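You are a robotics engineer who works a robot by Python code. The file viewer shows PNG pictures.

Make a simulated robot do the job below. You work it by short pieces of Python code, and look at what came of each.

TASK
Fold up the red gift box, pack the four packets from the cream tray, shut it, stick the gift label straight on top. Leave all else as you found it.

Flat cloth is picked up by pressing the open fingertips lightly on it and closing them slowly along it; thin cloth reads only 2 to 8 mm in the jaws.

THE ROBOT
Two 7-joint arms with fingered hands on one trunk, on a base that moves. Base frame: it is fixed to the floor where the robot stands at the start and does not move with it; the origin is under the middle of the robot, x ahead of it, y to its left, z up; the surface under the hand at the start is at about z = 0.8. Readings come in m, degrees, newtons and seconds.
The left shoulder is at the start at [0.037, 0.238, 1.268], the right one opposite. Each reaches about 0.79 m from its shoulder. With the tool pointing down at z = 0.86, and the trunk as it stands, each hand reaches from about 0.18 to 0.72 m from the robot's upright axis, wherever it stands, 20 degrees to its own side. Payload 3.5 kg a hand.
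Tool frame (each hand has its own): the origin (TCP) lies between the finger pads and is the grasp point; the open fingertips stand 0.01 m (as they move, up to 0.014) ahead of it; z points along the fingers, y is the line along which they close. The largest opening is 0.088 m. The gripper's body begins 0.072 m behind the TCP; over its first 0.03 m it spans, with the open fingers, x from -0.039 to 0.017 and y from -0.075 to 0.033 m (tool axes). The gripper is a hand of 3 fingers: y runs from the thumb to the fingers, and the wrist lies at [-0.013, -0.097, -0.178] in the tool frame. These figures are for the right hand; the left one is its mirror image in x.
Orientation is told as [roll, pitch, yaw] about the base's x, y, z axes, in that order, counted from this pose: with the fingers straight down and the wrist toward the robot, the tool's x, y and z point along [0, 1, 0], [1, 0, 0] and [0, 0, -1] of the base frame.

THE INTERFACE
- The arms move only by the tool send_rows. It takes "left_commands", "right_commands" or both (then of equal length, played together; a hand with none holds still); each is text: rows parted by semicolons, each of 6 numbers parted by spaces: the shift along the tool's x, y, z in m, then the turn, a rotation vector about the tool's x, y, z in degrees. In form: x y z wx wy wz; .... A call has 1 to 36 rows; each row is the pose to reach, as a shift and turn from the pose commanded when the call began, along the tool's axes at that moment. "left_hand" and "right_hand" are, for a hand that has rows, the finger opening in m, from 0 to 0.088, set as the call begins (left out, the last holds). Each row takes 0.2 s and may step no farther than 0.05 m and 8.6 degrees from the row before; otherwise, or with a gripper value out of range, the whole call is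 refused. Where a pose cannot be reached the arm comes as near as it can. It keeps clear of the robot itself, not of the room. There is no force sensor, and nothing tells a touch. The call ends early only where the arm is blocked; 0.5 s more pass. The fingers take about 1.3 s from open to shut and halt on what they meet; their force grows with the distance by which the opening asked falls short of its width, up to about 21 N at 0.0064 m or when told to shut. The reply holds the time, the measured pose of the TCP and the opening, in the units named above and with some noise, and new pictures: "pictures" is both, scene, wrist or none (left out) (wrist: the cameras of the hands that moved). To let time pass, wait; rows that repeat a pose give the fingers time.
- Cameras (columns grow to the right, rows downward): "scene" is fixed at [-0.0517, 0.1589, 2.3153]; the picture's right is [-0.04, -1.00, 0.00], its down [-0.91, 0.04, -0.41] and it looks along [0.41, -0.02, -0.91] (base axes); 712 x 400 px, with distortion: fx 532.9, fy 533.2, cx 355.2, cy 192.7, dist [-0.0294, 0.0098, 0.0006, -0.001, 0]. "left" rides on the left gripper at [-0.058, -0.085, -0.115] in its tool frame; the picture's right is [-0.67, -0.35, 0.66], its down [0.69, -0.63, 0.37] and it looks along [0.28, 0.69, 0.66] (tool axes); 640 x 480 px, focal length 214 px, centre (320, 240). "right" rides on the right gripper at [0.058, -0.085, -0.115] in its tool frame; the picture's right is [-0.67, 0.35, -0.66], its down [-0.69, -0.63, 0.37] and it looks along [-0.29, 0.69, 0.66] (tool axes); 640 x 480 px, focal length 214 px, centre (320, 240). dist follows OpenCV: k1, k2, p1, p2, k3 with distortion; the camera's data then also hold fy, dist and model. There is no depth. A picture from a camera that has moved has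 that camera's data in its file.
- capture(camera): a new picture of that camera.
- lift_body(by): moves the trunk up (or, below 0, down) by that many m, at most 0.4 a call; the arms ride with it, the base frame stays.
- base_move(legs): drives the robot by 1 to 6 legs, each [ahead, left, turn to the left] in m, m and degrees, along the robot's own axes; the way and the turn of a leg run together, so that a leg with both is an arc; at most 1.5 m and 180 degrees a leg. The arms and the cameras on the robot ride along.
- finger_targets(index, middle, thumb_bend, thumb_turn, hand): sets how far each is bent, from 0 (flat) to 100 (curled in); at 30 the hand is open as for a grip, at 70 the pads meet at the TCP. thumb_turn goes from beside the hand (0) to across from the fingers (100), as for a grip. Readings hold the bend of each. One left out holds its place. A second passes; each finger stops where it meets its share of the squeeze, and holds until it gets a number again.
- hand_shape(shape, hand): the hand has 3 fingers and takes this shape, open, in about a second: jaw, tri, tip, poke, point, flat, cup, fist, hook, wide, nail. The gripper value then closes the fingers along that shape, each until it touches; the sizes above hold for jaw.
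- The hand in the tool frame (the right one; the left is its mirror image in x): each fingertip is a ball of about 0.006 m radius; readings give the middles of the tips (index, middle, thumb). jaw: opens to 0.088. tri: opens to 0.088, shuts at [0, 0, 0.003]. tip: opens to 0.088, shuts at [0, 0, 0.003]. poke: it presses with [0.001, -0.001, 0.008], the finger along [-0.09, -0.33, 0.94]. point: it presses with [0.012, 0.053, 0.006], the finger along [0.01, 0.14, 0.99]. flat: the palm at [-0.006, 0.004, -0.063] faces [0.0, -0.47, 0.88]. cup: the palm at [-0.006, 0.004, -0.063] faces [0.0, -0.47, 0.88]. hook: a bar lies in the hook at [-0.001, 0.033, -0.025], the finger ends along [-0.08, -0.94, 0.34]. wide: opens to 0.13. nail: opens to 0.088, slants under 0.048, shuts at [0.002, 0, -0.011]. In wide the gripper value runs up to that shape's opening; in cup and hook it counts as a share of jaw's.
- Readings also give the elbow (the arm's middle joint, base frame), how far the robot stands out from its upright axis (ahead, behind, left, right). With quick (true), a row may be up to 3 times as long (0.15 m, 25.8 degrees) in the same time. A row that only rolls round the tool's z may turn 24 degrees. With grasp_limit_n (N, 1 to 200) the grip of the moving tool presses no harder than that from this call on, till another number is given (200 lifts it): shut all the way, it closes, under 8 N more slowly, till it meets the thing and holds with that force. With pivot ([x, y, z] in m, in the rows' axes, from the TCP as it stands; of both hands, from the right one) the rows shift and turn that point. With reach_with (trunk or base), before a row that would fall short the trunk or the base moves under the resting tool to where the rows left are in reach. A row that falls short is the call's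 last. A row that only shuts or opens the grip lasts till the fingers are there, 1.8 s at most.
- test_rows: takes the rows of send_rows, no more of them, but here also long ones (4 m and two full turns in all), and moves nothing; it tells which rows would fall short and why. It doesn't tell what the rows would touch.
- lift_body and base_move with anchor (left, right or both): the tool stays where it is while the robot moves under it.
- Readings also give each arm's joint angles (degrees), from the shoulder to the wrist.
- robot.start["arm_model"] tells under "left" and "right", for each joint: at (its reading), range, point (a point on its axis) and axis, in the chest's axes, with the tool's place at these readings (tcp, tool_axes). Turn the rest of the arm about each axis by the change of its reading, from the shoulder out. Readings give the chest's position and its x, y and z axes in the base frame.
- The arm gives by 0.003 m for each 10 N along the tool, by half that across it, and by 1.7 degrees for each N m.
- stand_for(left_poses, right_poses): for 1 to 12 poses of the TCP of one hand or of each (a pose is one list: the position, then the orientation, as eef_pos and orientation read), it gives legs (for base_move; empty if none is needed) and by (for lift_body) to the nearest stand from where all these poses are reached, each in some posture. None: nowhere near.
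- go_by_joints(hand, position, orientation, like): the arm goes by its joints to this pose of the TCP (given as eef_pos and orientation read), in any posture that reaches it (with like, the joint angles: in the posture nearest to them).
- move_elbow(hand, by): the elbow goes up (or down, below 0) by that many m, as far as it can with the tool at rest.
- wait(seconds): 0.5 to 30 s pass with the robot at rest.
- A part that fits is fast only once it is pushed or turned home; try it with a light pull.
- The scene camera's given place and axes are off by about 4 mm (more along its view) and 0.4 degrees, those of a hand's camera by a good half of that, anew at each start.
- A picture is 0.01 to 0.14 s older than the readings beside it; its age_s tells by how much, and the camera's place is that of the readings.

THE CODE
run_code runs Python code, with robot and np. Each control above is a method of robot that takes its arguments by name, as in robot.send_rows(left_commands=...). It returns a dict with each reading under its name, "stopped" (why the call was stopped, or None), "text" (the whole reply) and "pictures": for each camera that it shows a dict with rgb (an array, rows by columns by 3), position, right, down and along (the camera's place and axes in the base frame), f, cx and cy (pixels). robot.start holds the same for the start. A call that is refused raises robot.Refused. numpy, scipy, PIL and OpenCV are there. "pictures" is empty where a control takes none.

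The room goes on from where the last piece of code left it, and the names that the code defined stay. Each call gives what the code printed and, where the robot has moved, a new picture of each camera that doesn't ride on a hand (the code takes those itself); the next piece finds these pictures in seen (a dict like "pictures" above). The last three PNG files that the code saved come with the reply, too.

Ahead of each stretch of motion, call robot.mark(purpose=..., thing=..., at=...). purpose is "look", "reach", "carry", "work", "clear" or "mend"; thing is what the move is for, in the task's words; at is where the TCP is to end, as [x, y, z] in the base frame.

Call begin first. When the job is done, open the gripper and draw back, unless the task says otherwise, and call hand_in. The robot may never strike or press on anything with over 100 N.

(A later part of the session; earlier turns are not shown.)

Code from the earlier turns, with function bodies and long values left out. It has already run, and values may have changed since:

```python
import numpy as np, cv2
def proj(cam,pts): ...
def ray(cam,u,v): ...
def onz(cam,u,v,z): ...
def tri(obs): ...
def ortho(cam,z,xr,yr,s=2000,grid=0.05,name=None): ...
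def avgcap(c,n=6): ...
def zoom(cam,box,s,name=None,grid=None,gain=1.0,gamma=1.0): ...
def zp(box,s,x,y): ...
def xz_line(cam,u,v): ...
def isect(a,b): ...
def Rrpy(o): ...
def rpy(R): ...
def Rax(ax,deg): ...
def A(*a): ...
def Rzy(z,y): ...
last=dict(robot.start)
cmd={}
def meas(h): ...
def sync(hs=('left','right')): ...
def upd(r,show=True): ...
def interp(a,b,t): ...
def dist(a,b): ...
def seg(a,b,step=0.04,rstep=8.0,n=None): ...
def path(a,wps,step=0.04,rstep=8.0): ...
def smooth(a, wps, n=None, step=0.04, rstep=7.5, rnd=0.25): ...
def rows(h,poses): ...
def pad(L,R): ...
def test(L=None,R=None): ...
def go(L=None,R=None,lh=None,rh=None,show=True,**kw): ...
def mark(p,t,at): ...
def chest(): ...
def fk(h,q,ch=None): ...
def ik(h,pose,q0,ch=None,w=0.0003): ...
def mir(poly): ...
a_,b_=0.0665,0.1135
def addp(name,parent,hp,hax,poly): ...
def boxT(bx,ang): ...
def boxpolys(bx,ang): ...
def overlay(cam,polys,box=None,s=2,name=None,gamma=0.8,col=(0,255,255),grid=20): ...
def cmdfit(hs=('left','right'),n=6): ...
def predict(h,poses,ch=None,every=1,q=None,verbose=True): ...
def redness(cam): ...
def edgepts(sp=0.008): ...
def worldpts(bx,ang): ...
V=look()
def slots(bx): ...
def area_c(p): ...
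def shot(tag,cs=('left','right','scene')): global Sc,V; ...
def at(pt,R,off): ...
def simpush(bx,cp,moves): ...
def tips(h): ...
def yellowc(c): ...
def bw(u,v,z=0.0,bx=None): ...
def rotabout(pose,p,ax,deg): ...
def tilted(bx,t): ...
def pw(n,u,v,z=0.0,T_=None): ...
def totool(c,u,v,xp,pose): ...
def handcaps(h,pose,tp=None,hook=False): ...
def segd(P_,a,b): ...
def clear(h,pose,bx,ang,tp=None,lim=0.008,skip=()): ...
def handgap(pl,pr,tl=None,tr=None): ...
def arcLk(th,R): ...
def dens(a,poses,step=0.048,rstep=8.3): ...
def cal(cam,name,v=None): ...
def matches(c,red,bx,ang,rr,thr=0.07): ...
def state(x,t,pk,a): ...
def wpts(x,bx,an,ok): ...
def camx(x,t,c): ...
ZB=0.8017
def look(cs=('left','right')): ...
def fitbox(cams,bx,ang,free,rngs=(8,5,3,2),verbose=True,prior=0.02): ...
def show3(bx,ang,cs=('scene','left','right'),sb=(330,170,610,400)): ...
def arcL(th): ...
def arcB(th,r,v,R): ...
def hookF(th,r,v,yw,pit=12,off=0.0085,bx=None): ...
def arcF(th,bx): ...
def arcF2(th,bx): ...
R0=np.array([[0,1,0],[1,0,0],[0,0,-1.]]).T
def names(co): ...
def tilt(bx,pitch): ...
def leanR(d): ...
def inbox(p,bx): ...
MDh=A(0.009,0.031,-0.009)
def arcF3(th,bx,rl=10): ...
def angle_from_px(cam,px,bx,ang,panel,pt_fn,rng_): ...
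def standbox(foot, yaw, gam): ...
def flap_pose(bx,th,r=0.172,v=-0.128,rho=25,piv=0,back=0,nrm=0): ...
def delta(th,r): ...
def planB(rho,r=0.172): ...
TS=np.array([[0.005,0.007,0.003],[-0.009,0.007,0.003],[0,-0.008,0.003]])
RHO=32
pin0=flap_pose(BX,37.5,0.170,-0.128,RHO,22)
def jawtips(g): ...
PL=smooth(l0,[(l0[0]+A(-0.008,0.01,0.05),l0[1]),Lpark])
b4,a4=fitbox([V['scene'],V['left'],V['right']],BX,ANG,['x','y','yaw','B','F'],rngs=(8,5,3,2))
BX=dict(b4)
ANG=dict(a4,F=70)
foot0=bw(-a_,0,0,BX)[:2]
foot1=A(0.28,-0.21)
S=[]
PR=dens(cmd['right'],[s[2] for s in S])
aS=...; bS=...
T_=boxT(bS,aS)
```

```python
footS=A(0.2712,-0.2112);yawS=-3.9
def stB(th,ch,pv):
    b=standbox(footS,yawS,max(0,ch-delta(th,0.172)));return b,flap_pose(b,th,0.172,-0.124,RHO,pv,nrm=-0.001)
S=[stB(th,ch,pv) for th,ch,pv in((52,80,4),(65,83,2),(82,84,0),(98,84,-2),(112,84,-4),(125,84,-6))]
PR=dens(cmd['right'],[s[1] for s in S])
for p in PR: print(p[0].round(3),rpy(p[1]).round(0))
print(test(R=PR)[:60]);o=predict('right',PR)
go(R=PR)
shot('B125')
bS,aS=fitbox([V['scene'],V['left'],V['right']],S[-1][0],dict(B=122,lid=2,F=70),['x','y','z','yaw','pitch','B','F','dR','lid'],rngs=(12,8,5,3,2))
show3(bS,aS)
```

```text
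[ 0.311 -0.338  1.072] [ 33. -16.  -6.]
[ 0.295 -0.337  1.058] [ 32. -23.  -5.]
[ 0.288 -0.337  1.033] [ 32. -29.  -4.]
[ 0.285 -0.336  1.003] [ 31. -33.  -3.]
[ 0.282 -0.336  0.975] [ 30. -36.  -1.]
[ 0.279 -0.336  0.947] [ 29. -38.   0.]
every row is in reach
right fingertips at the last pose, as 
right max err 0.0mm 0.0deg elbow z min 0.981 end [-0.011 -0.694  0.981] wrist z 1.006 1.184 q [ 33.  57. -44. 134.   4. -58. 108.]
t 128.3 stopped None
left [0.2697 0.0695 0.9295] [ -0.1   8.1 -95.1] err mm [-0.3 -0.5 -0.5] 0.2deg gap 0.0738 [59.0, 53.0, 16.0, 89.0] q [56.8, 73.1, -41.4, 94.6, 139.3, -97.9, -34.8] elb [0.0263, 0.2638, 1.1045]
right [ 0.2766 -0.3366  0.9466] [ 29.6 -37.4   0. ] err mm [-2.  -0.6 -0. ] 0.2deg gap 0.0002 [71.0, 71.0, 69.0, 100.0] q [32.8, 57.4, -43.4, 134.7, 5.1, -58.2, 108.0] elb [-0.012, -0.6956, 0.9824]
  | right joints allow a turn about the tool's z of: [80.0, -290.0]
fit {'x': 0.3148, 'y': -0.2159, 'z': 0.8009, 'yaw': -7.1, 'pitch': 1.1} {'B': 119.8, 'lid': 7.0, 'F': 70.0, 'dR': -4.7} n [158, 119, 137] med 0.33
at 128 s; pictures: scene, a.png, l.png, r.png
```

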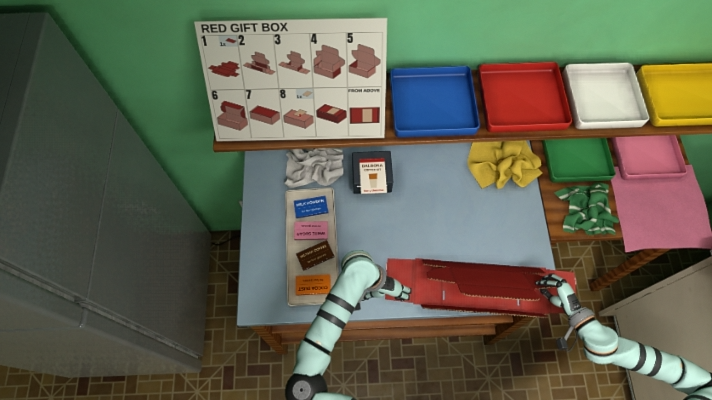

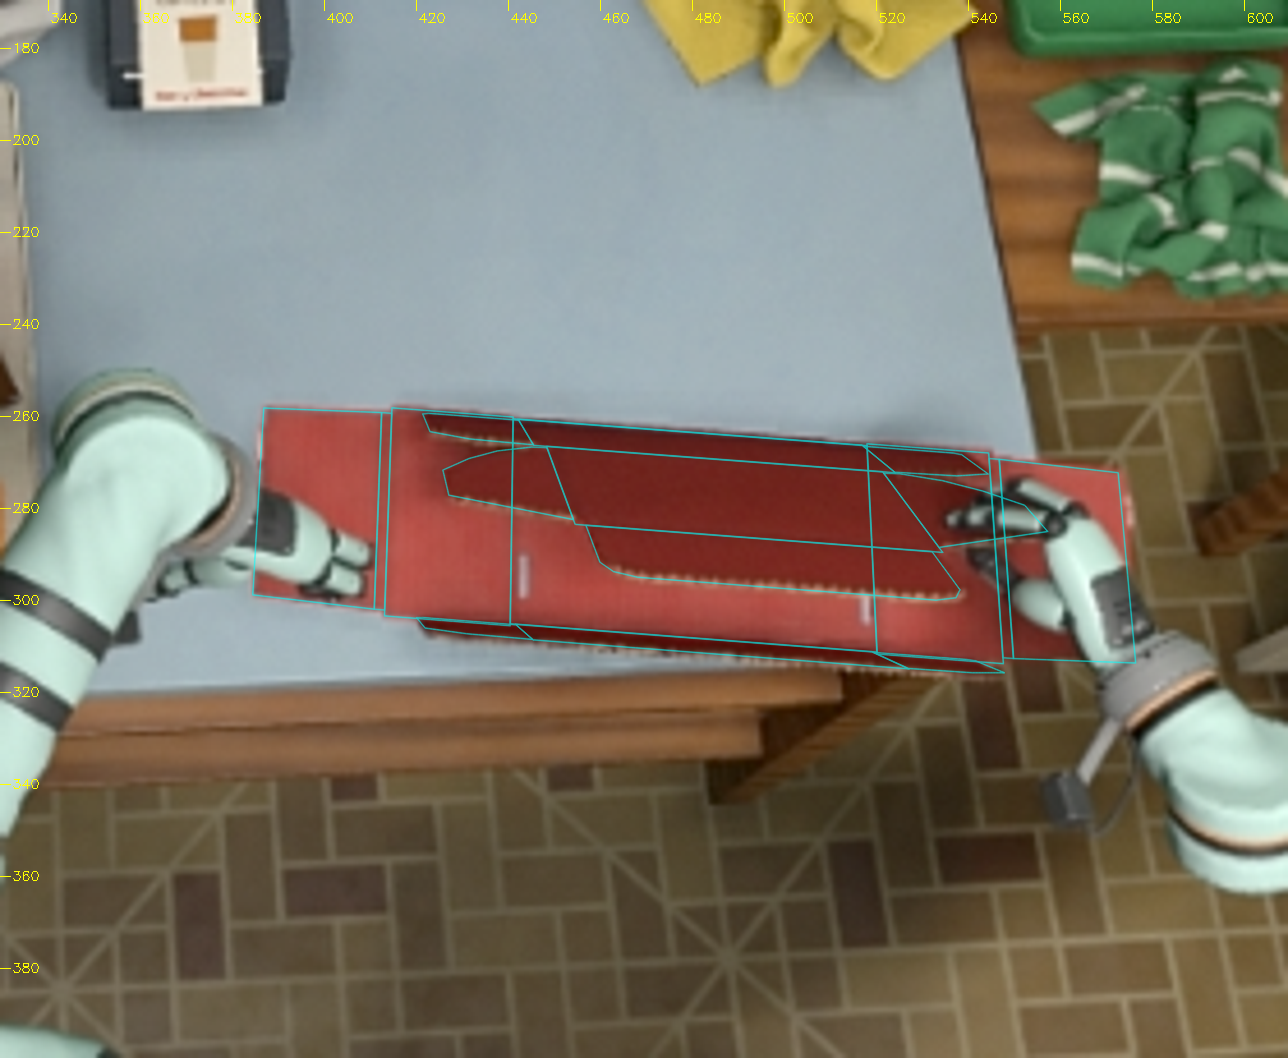

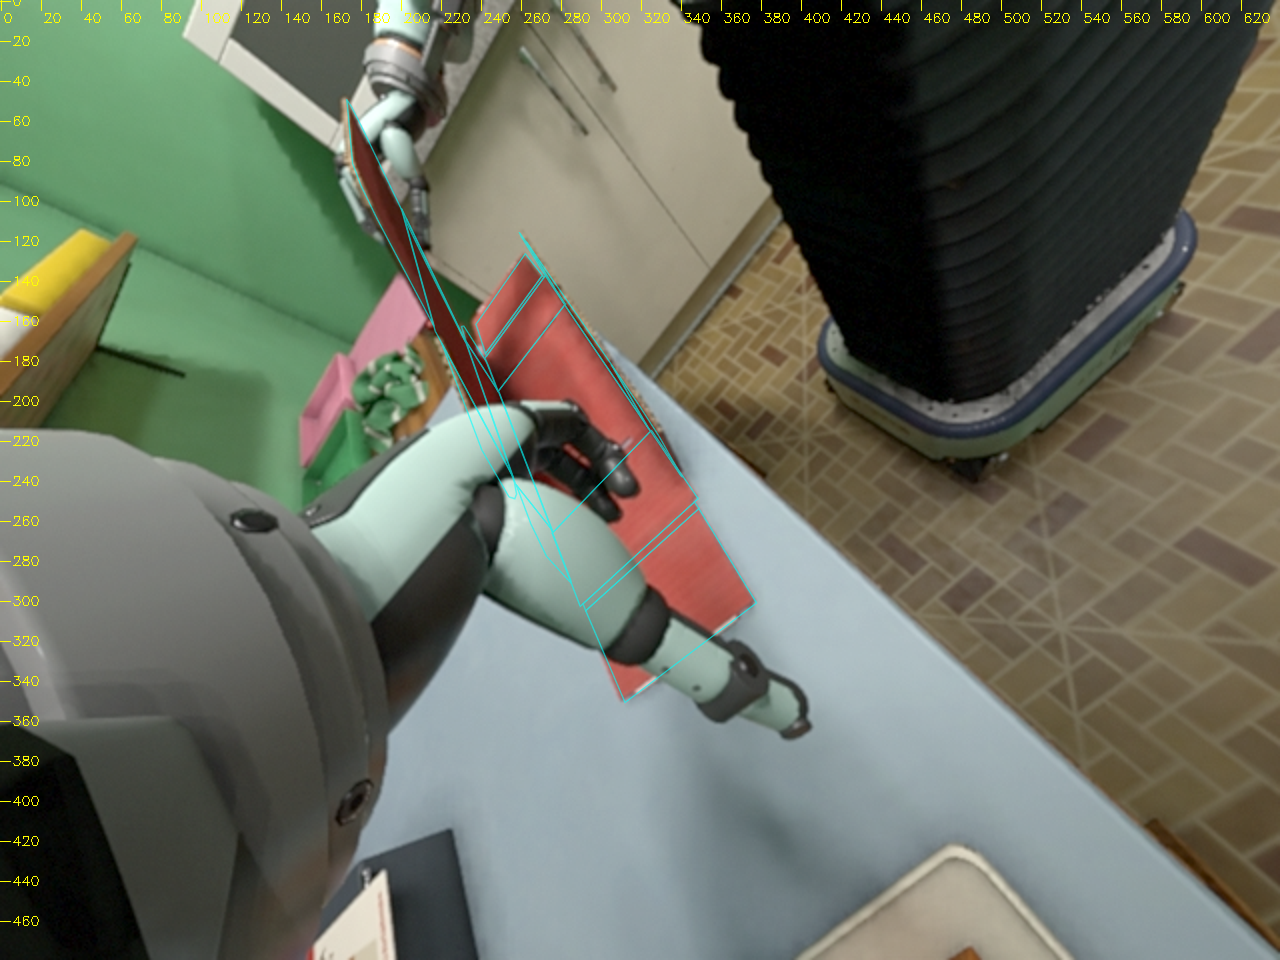

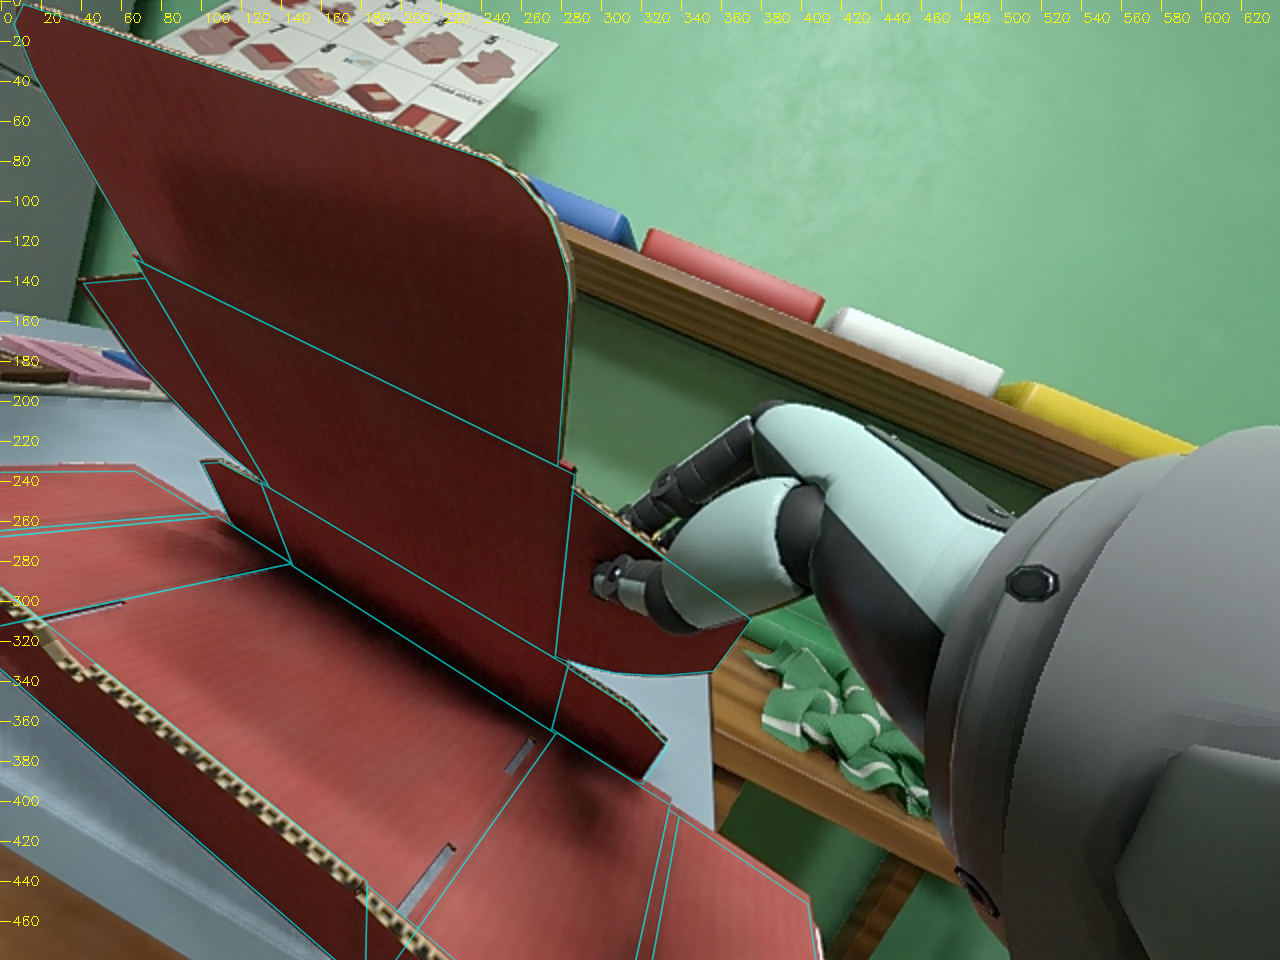

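```python
def lid_pose(bx,thB,lid,piv,r=0.172,v=-0.124,rho=None,back=0):
    rho=RHO if rho is None else rho
    T_=boxT(bx,dict(B=thB,lid=lid));Rl,tl=T_['lid'];Rb=T_['base'][0]
    Rm=Rb@Rax('y',90-thB-lid)@Rax('x',rho)@Rax('y',-piv)@R0
    return (Rl@A(a_+r,v,-0.002)+tl-back*Rm[:,2],Rm)
b0=dict(x=0.3148,y=-0.2159,z=ZB,yaw=-7.1)
chk=lid_pose(b0,120.5,7,-2);print(chk[0].round(4),rpy(chk[1]).round(1),cmd['right'][0].round(4),rpy(cmd['right'][1]).round(1))
b1=dict(x=0.362,y=-0.214,z=ZB,yaw=-1)
def bl(a,b,s): return {k:a[k]+(b[k]-a[k])*s for k in a}
PR=[lid_pose(bl(b0,b1,s),th,ld,pv) for s,th,ld,pv in((0.2,126,6,-3),(0.42,133,5,-4),(0.62,140,4,-5),(0.8,146,4,-6),(0.93,151,3,-6),(1,155,3,-6))]
PR=dens(cmd['right'],PR)
for p in PR: print(p[0].round(3),rpy(p[1]).round(0))
print(clear('right',PR[-1],b1,dict(B=155,lid=3,F=55),TS))
print(test(R=PR)[:60]);o=predict('right',PR)
go(R=PR)
shot('B155')
bS,aS=fitbox([V['scene'],V['left'],V['right']],b1,dict(B=153,lid=6,F=60),['x','y','z','yaw','pitch','B','F','dR','lid'],rngs=(12,8,5,3,2))
show3(bS,aS)
```

```text
[ 0.271  -0.3354  0.9447] [ 31.2 -35.8  -5.8] [ 0.2786 -0.336   0.9466] [ 29.4 -37.5   0.1]
[ 0.271 -0.335  0.936] [ 31. -39.  -4.]
[ 0.27  -0.334  0.923] [ 30. -45.  -2.]
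[ 0.269 -0.335  0.909] [ 29. -50.   1.]
[ 0.269 -0.335  0.894] [ 27. -55.   3.]
[ 0.27  -0.336  0.883] [ 27. -59.   5.]
[ 0.269 -0.336  0.872] [ 26. -63.   6.]
thumb3/eFR:-5 thumb3/dR:-1 middle3/dR:1 index3/dR:2
every row is in reach
right fingertips at the last pose, as 
right max err 0.0mm 0.0deg elbow z min 0.918 end [-0.072 -0.667  0.918] wrist z 0.857 0.988 q [ 19.  47. -49. 114. -76. -41. 144.]
t 129.9 stopped None
left [0.2667 0.0699 0.9297] [ -0.1   8.1 -95.1] err mm [-3.3 -0.1 -0.3] 0.2deg gap 0.0738 [59.0, 53.0, 16.0, 89.0] q [56.2, 72.4, -40.3, 94.2, 139.0, -99.0, -34.2] elb [0.0295, 0.2635, 1.0994]
right [ 0.2628 -0.3383  0.88  ] [ 26.  -63.1   5.8] err mm [-6.5 -1.9  8.3] 0.4deg gap 0.0002 [70.0, 70.0, 70.0, 100.0] q [13.6, 43.9, -42.3, 116.1, -79.0, -34.0, 140.1] elb [-0.0981, -0.6607, 0.9039]
  | right joints allow a turn about the tool's z of: [90.0, -210.0]
fit {'x': 0.3422, 'y': -0.2118, 'z': 0.8056, 'yaw': 2.7, 'pitch': -2.6} {'B': 134.4, 'lid': 30.7, 'F': 64.9, 'dR': 6.9} n [150, 73, 59] med 0.24
at 130 s; pictures: scene, a.png, l.png, r.png
```

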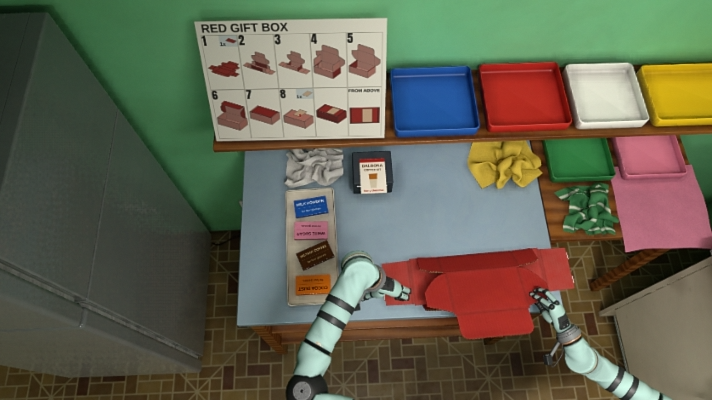

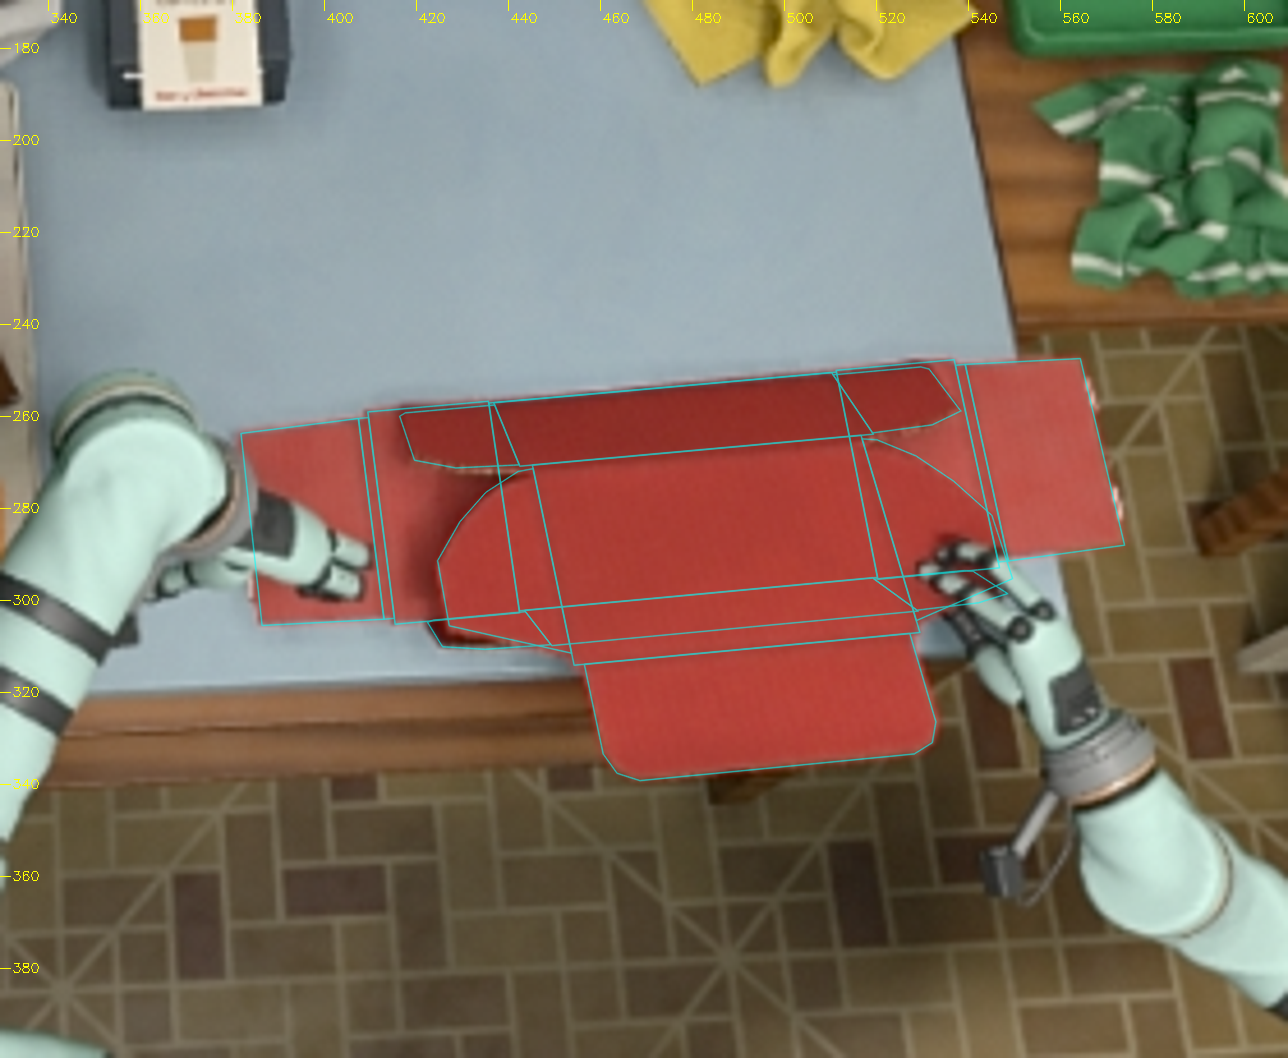

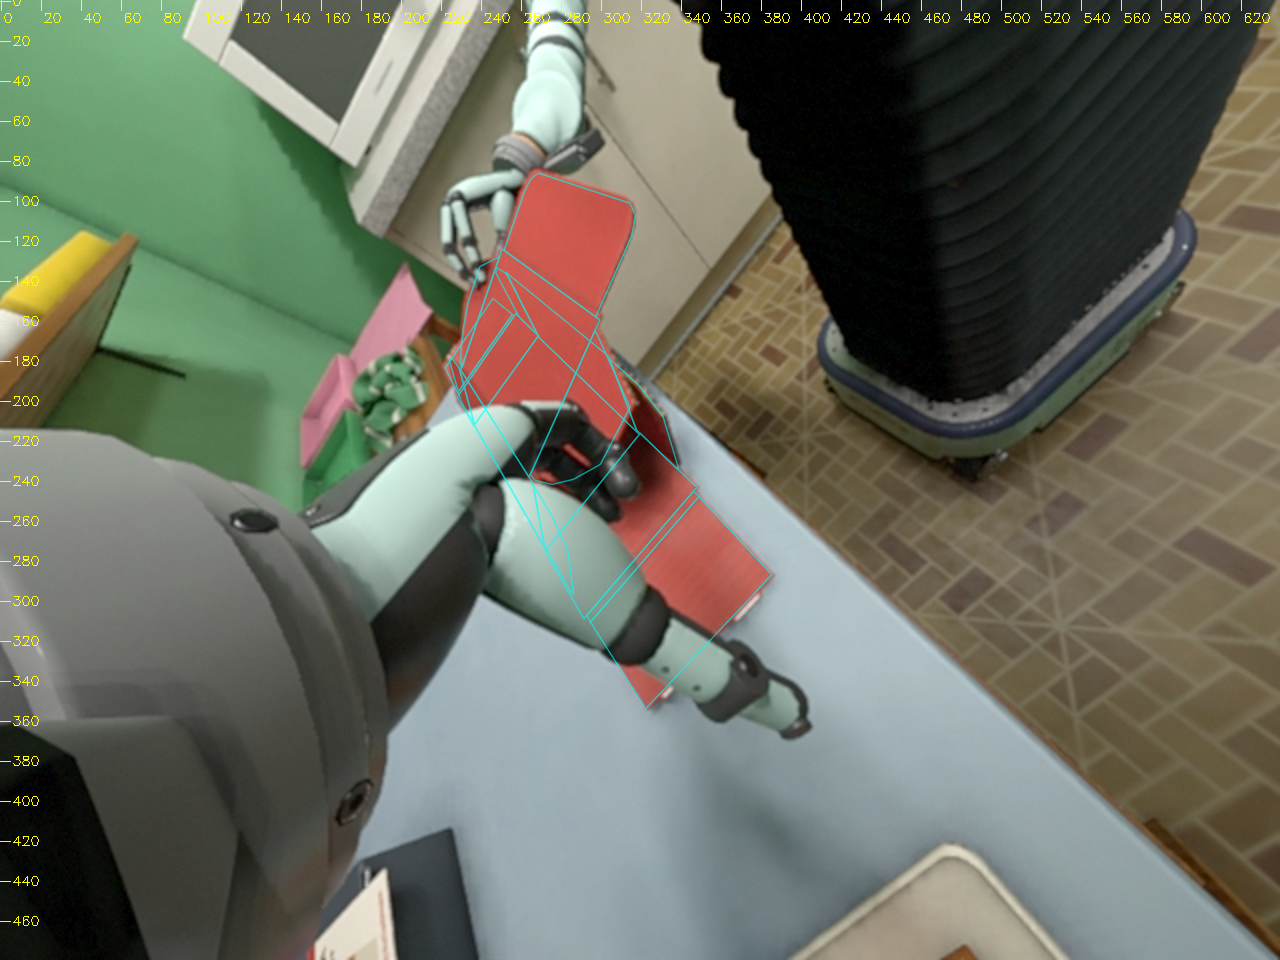

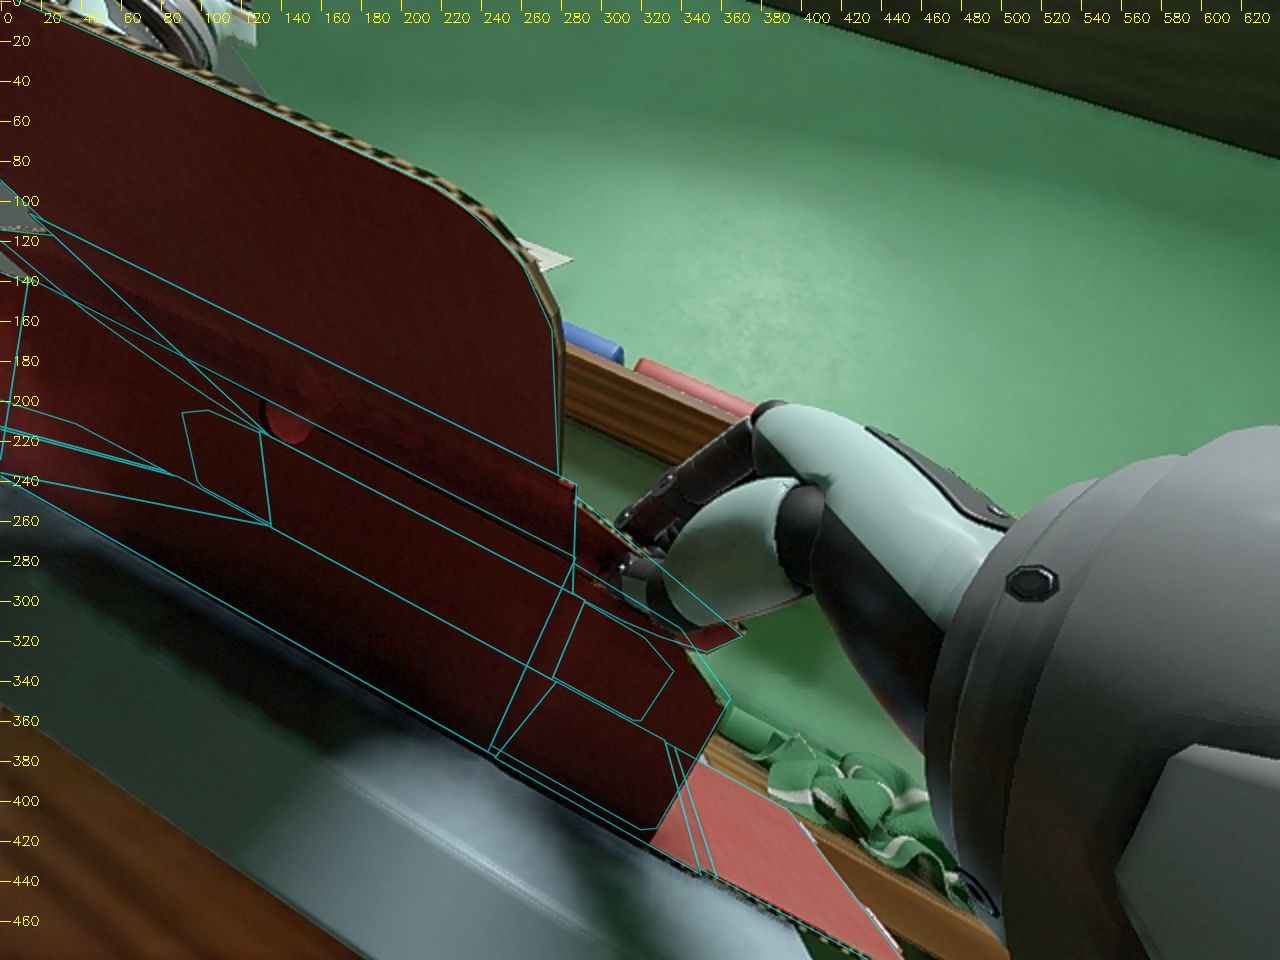

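```python
bF=dict(x=0.342,y=-0.2118,z=ZB,yaw=2.7)
def pressL(thB,lid,off,bx=bF,v=0.035):
    T_=boxT(bx,dict(B=thB,lid=lid));Rl,tl=T_['lid']
    return at(Rl@A(a_+0.087,v,-off)+tl,Rrpy([0,12,-95]),MDh)
Rtar=(A(0.263,-0.338,0.882),cmd['right'][1])
pre=pressL(134,30,0.03);pre=(pre[0]+A(0,0,0.004),pre[1])
PL=smooth(cmd['left'],[(pre[0]+A(-0.01,0.03,0.025),pre[1]),pre],step=0.045)
n0=len(PL)
st=[(134,30,0.012),(141,19,0.0085),(148,8,0.007),(154,-2,0.006),(157,-6,0.005)]
PL+=[pressL(*s) for s in st]
PL=dens(cmd['left'],PL)
for i,p in enumerate(PL):
    s=st[max(0,i-n0)];print(p[0].round(3),clear('left',p,bF,dict(B=s[0],lid=s[1],F=65)),np.round(handgap(p,Rtar)[0],3))
PR=[interp(cmd['right'],Rtar,0.6),Rtar]
print(test(L=PL,R=PR)[:60]);o=predict('left',PL)
mark('work','red gift box (press the back wall crease)',PL[-1][0])
go(L=PL,R=PR)
shot('B156')
bS,aS=fitbox([V['scene'],V['left'],V['right']],bF,dict(B=153,lid=-2,F=65),['x','y','z','yaw','pitch','B','F','dR','lid'],rngs=(12,8,5,3,2))
show3(bS,aS)
```

```text
[0.278 0.048 0.928]  0.319
[0.291 0.012 0.926]  0.283
[ 0.304 -0.024  0.923]  0.247
[ 0.317 -0.06   0.919]  0.213
[ 0.33  -0.096  0.914]  0.18
[ 0.342 -0.13   0.901]  0.149
[ 0.346 -0.143  0.891]  0.137
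[ 0.341 -0.144  0.869] middle3/lid:5 index3/lid:6 middle3/B:7 0.131
[ 0.335 -0.144  0.859] index3/lid:1 middle3/lid:1 index2/lid:5 middle3/B:5 0.128
[ 0.329 -0.144  0.851] index3/lid:-1 middle3/lid:0 index2/lid:2 middle3/B:4 middle2/lid:6 thumb3/dL:8 0.125
[ 0.325 -0.144  0.843] index3/lid:-3 middle3/lid:-1 index2/lid:0 middle3/B:3 middle2/lid:5 thumb3/dL:6 0.124
[ 0.323 -0.144  0.839] index3/lid:-4 index2/lid:-2 middle3/lid:-2 middle3/B:3 middle2/lid:4 thumb3/dL:5 index1/lid:7 0.124
every row is in reach
left fingertips at the last pose, as n
left max err 0.0mm 0.0deg elbow z min 1.035 end [0.13  0.107 1.035] wrist z 1.033 1.118 q [ 69.  36. -55.  76. 112. -89. -23.]
t 133.4 stopped None
left [ 0.3241 -0.1474  0.8503] [  0.4  10.2 -94.6] err mm [ 0.6 -2.9 11.7] 1.9deg gap 0.0716 [64.0, 58.0, 16.0, 89.0] q [68.9, 37.0, -53.7, 77.9, 113.4, -88.8, -22.1] elb [0.1332, 0.1125, 1.0393]
right [ 0.2594 -0.3389  0.8825] [ 26.  -62.7   5.8] err mm [-3.6 -0.9  0.5] 0.2deg gap 0.0002 [71.0, 71.0, 69.0, 100.0] q [12.7, 44.4, -41.9, 118.0, -76.8, -33.8, 137.6] elb [-0.1012, -0.6589, 0.9024]
  | left joints allow a turn about the tool's z of: [70.0, -130.0] / right joints allow a turn about the tool's z of: [90.0, -210.0]
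fit {'x': 0.3322, 'y': -0.212, 'z': 0.8039, 'yaw': 3.5, 'pitch': -1.6} {'B': 138.2, 'lid': 24.6, 'F': 69.5, 'dR': -2.1} n [96, 33, 50] med 0.26
at 134 s; pictures: scene, a.png, l.png, r.png
```

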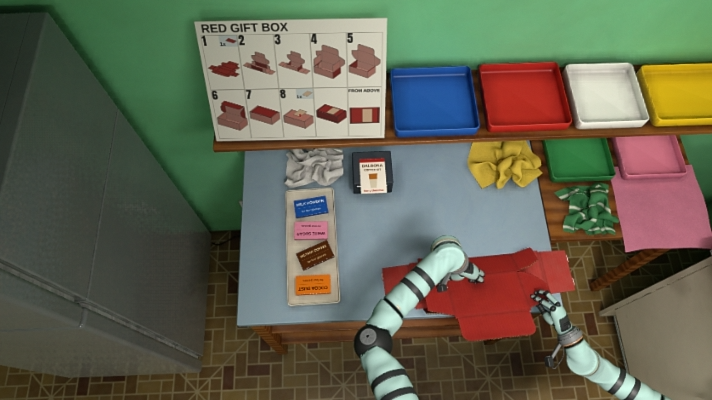

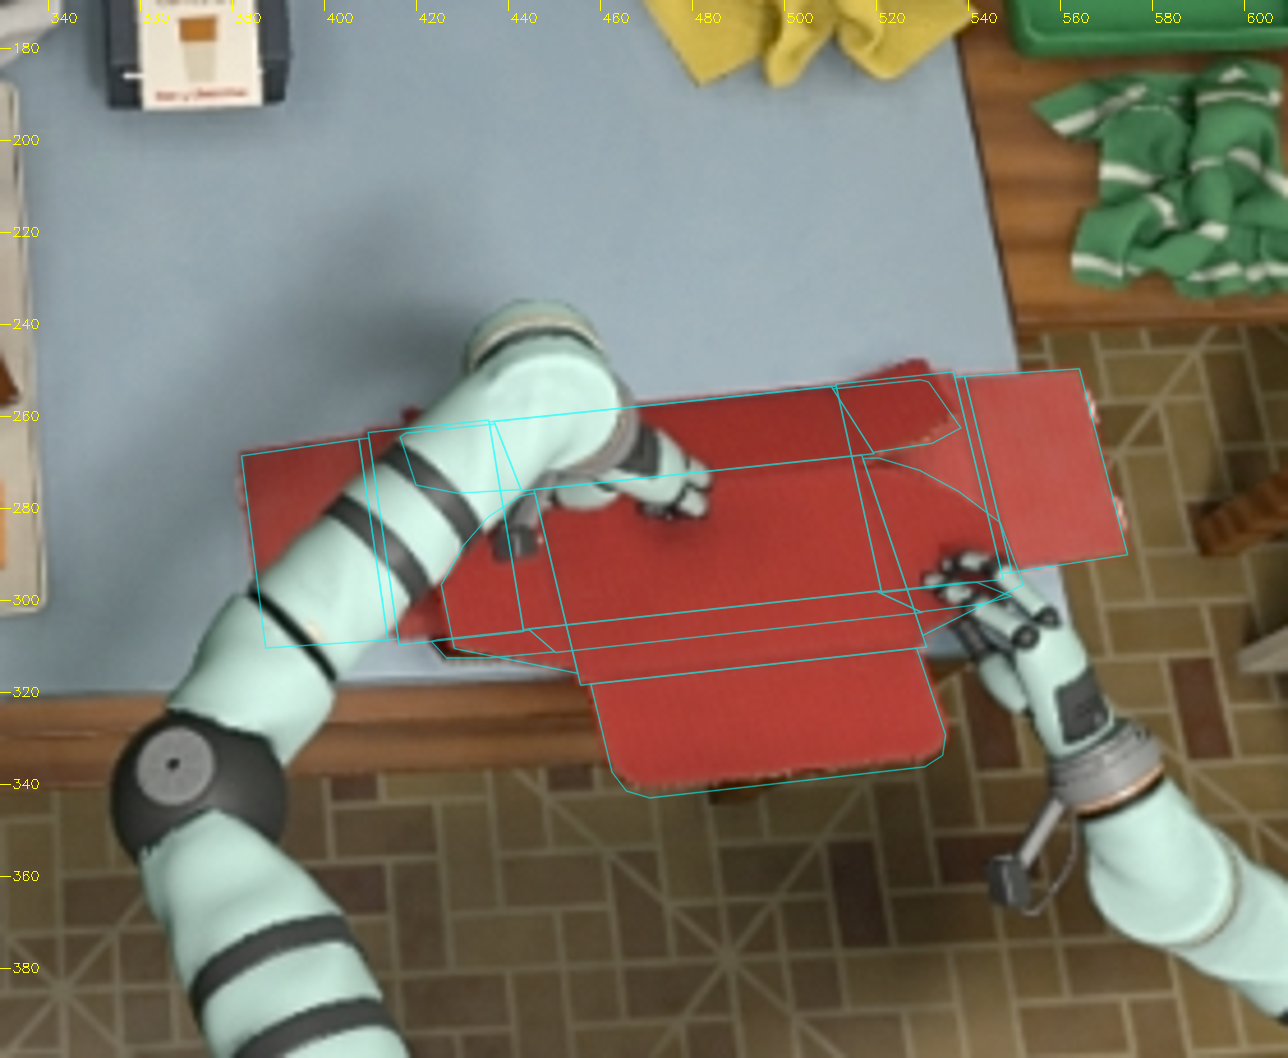

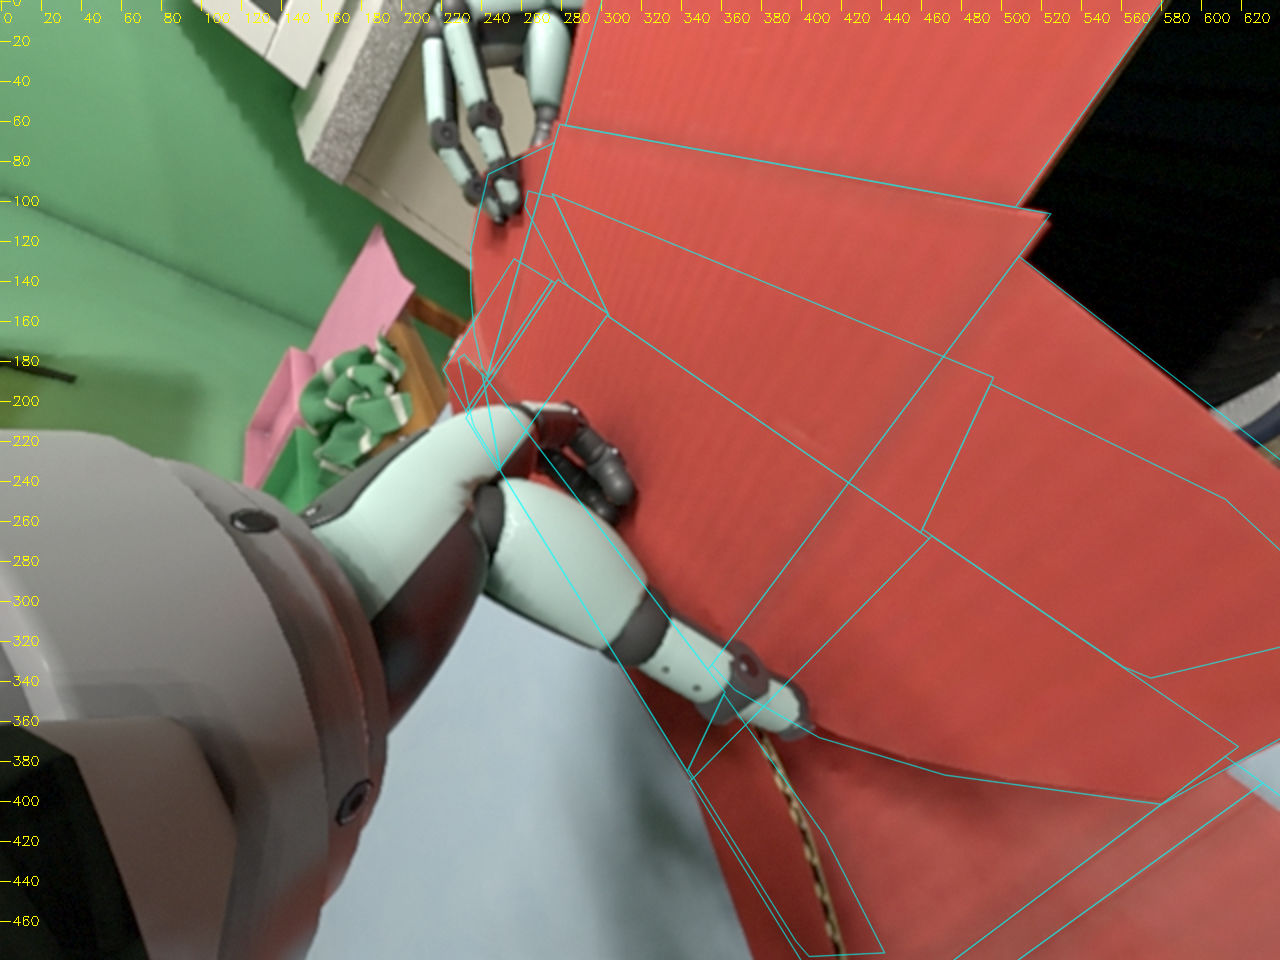

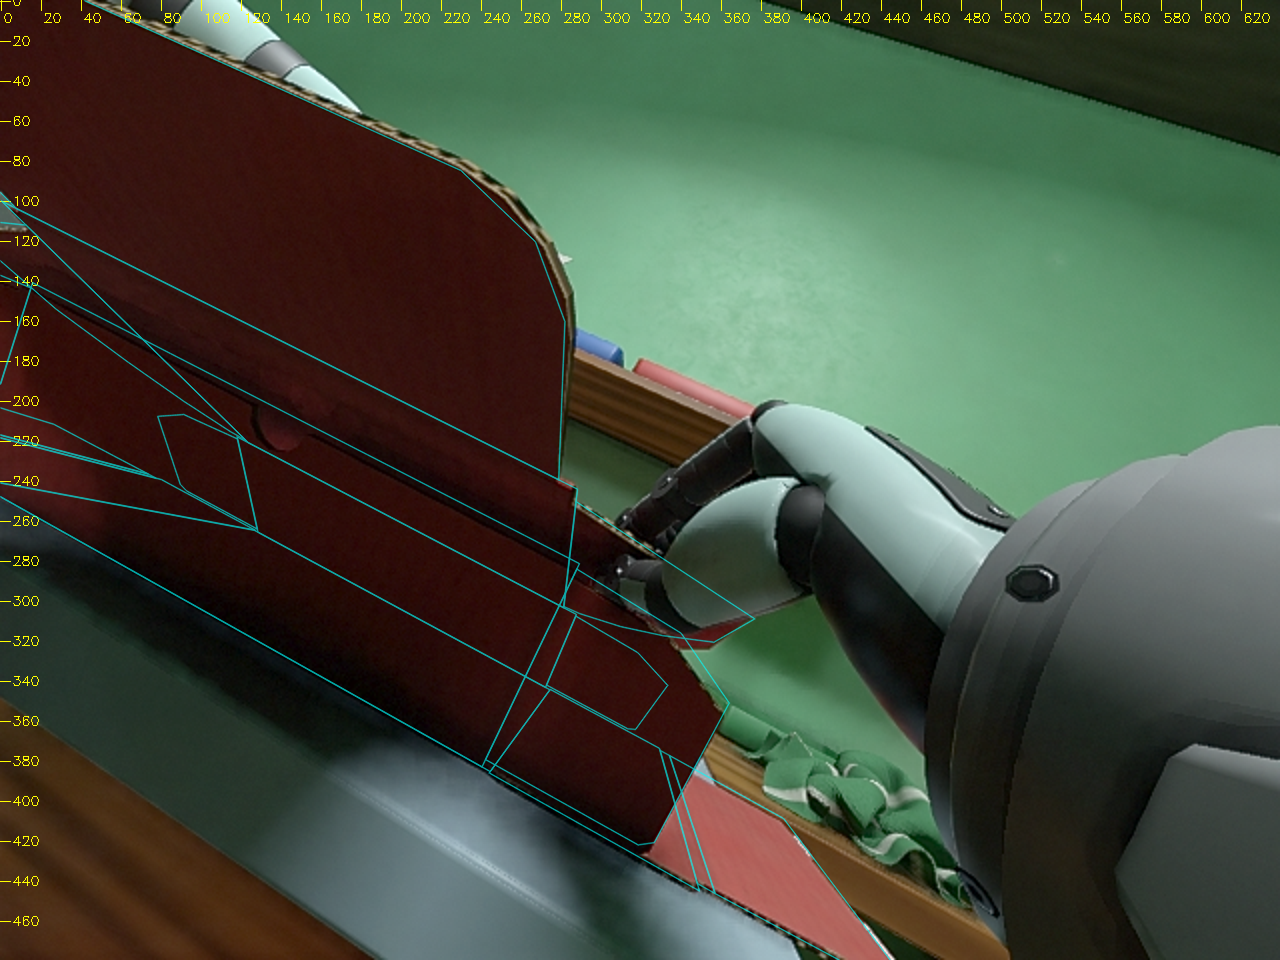

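```python
bF=dict(x=0.335,y=-0.212,z=ZB,yaw=3.0)
l0=cmd['left'];Lpark=(A(0.315,0.035,0.915),Rrpy([0,6,-90]))
PL=smooth(l0,[(l0[0]+A(0.002,0.005,0.04),l0[1]),Lpark],step=0.045)
arc=[lid_pose(bF,th,ld,pv,r=0.173) for th,ld,pv in((131,27,-11),(122,24,-9),(112,22,-7),(101,20,-5),(90,18,-4),(80,16,-3),(71,14,-2),(65,13,-1))]
print(cmd['right'][0],rpy(cmd['right'][1]))
PR=[cmd['right']]*(len(PL)-2)+dens(cmd['right'],arc)
for p in PR: print(p[0].round(3),rpy(p[1]).round(0))
print(len(PL));print(test(L=PL,R=PR)[:60]);o=predict('right',PR)
mark('work','red gift box (let the back wall rise to its rest)',PR[-1][0])
go(L=PL,R=PR)
shot('Bback')
bS,aS=fitbox([V['scene'],V['left'],V['right']],bF,dict(B=65,lid=13,F=68),['x','y','z','yaw','pitch','B','F','dR','lid'],rngs=(12,8,5,3,2))
show3(bS,aS)
```

```text
[ 0.263 -0.338  0.882] [ 25.6791 -62.735    5.9449]
[ 0.263 -0.338  0.882] [ 26. -63.   6.]
[ 0.263 -0.338  0.882] [ 26. -63.   6.]
[ 0.263 -0.338  0.882] [ 26. -63.   6.]
[ 0.263 -0.338  0.882] [ 26. -63.   6.]
[ 0.27  -0.34   0.898] [ 22. -58.  14.]
[ 0.279 -0.339  0.91 ] [ 24. -53.  12.]
[ 0.289 -0.339  0.923] [ 26. -48.  10.]
[ 0.302 -0.338  0.933] [ 28. -43.   9.]
[ 0.314 -0.337  0.944] [ 29. -38.   8.]
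[ 0.33  -0.336  0.952] [ 30. -32.   7.]
[ 0.346 -0.336  0.961] [ 31. -27.   6.]
[ 0.363 -0.335  0.966] [ 31. -21.   6.]
[ 0.38  -0.334  0.971] [ 31. -15.   5.]
[ 0.397 -0.333  0.972] [32. -9.  5.]
[ 0.413 -0.332  0.973] [32. -3.  5.]
[ 0.429 -0.331  0.972] [32.  2.  4.]
[ 0.444 -0.33   0.97 ] [32.  7.  4.]
[ 0.462 -0.329  0.965] [32. 13.  4.]
6
every row is in reach
left fingertips at the last pose, as n
right max err 0.0mm 0.0deg elbow z min 0.901 end [ 0.152 -0.57   1.143] wrist z 0.867 1.127 q [ 90.  45. -75.  59. 119. -59.  55.]
t 139.6 stopped None
left [0.3148 0.0373 0.9141] [  0.1   6.2 -89.8] err mm [-0.2  2.3 -0.9] 0.3deg gap 0.0737 [59.0, 53.0, 16.0, 89.0] q [60.2, 63.6, -42.4, 85.9, 133.2, -95.9, -31.6] elb [0.0613, 0.2309, 1.08]
right [ 0.4619 -0.3295  0.9656] [31.9 13.1  3.7] err mm [-0.6 -0.   0.7] 0.4deg gap 0.0002 [70.0, 70.0, 69.0, 100.0] q [91.9, 46.7, -79.3, 62.2, 121.4, -56.3, 55.1] elb [0.1502, -0.5749, 1.1556]
  | left joints allow a turn about the tool's z of: [50.0, -140.0] / right joints allow a turn about the tool's z of: [60.0, -50.0]
fit {'x': 0.3281, 'y': -0.2155, 'z': 0.8037, 'yaw': 4.5, 'pitch': 0.8} {'B': 68.5, 'lid': 5.5, 'F': 65.5, 'dR': 0.9} n [143, 83, 66] med 0.35
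at 140 s; pictures: scene, a.png, l.png, r.png
```

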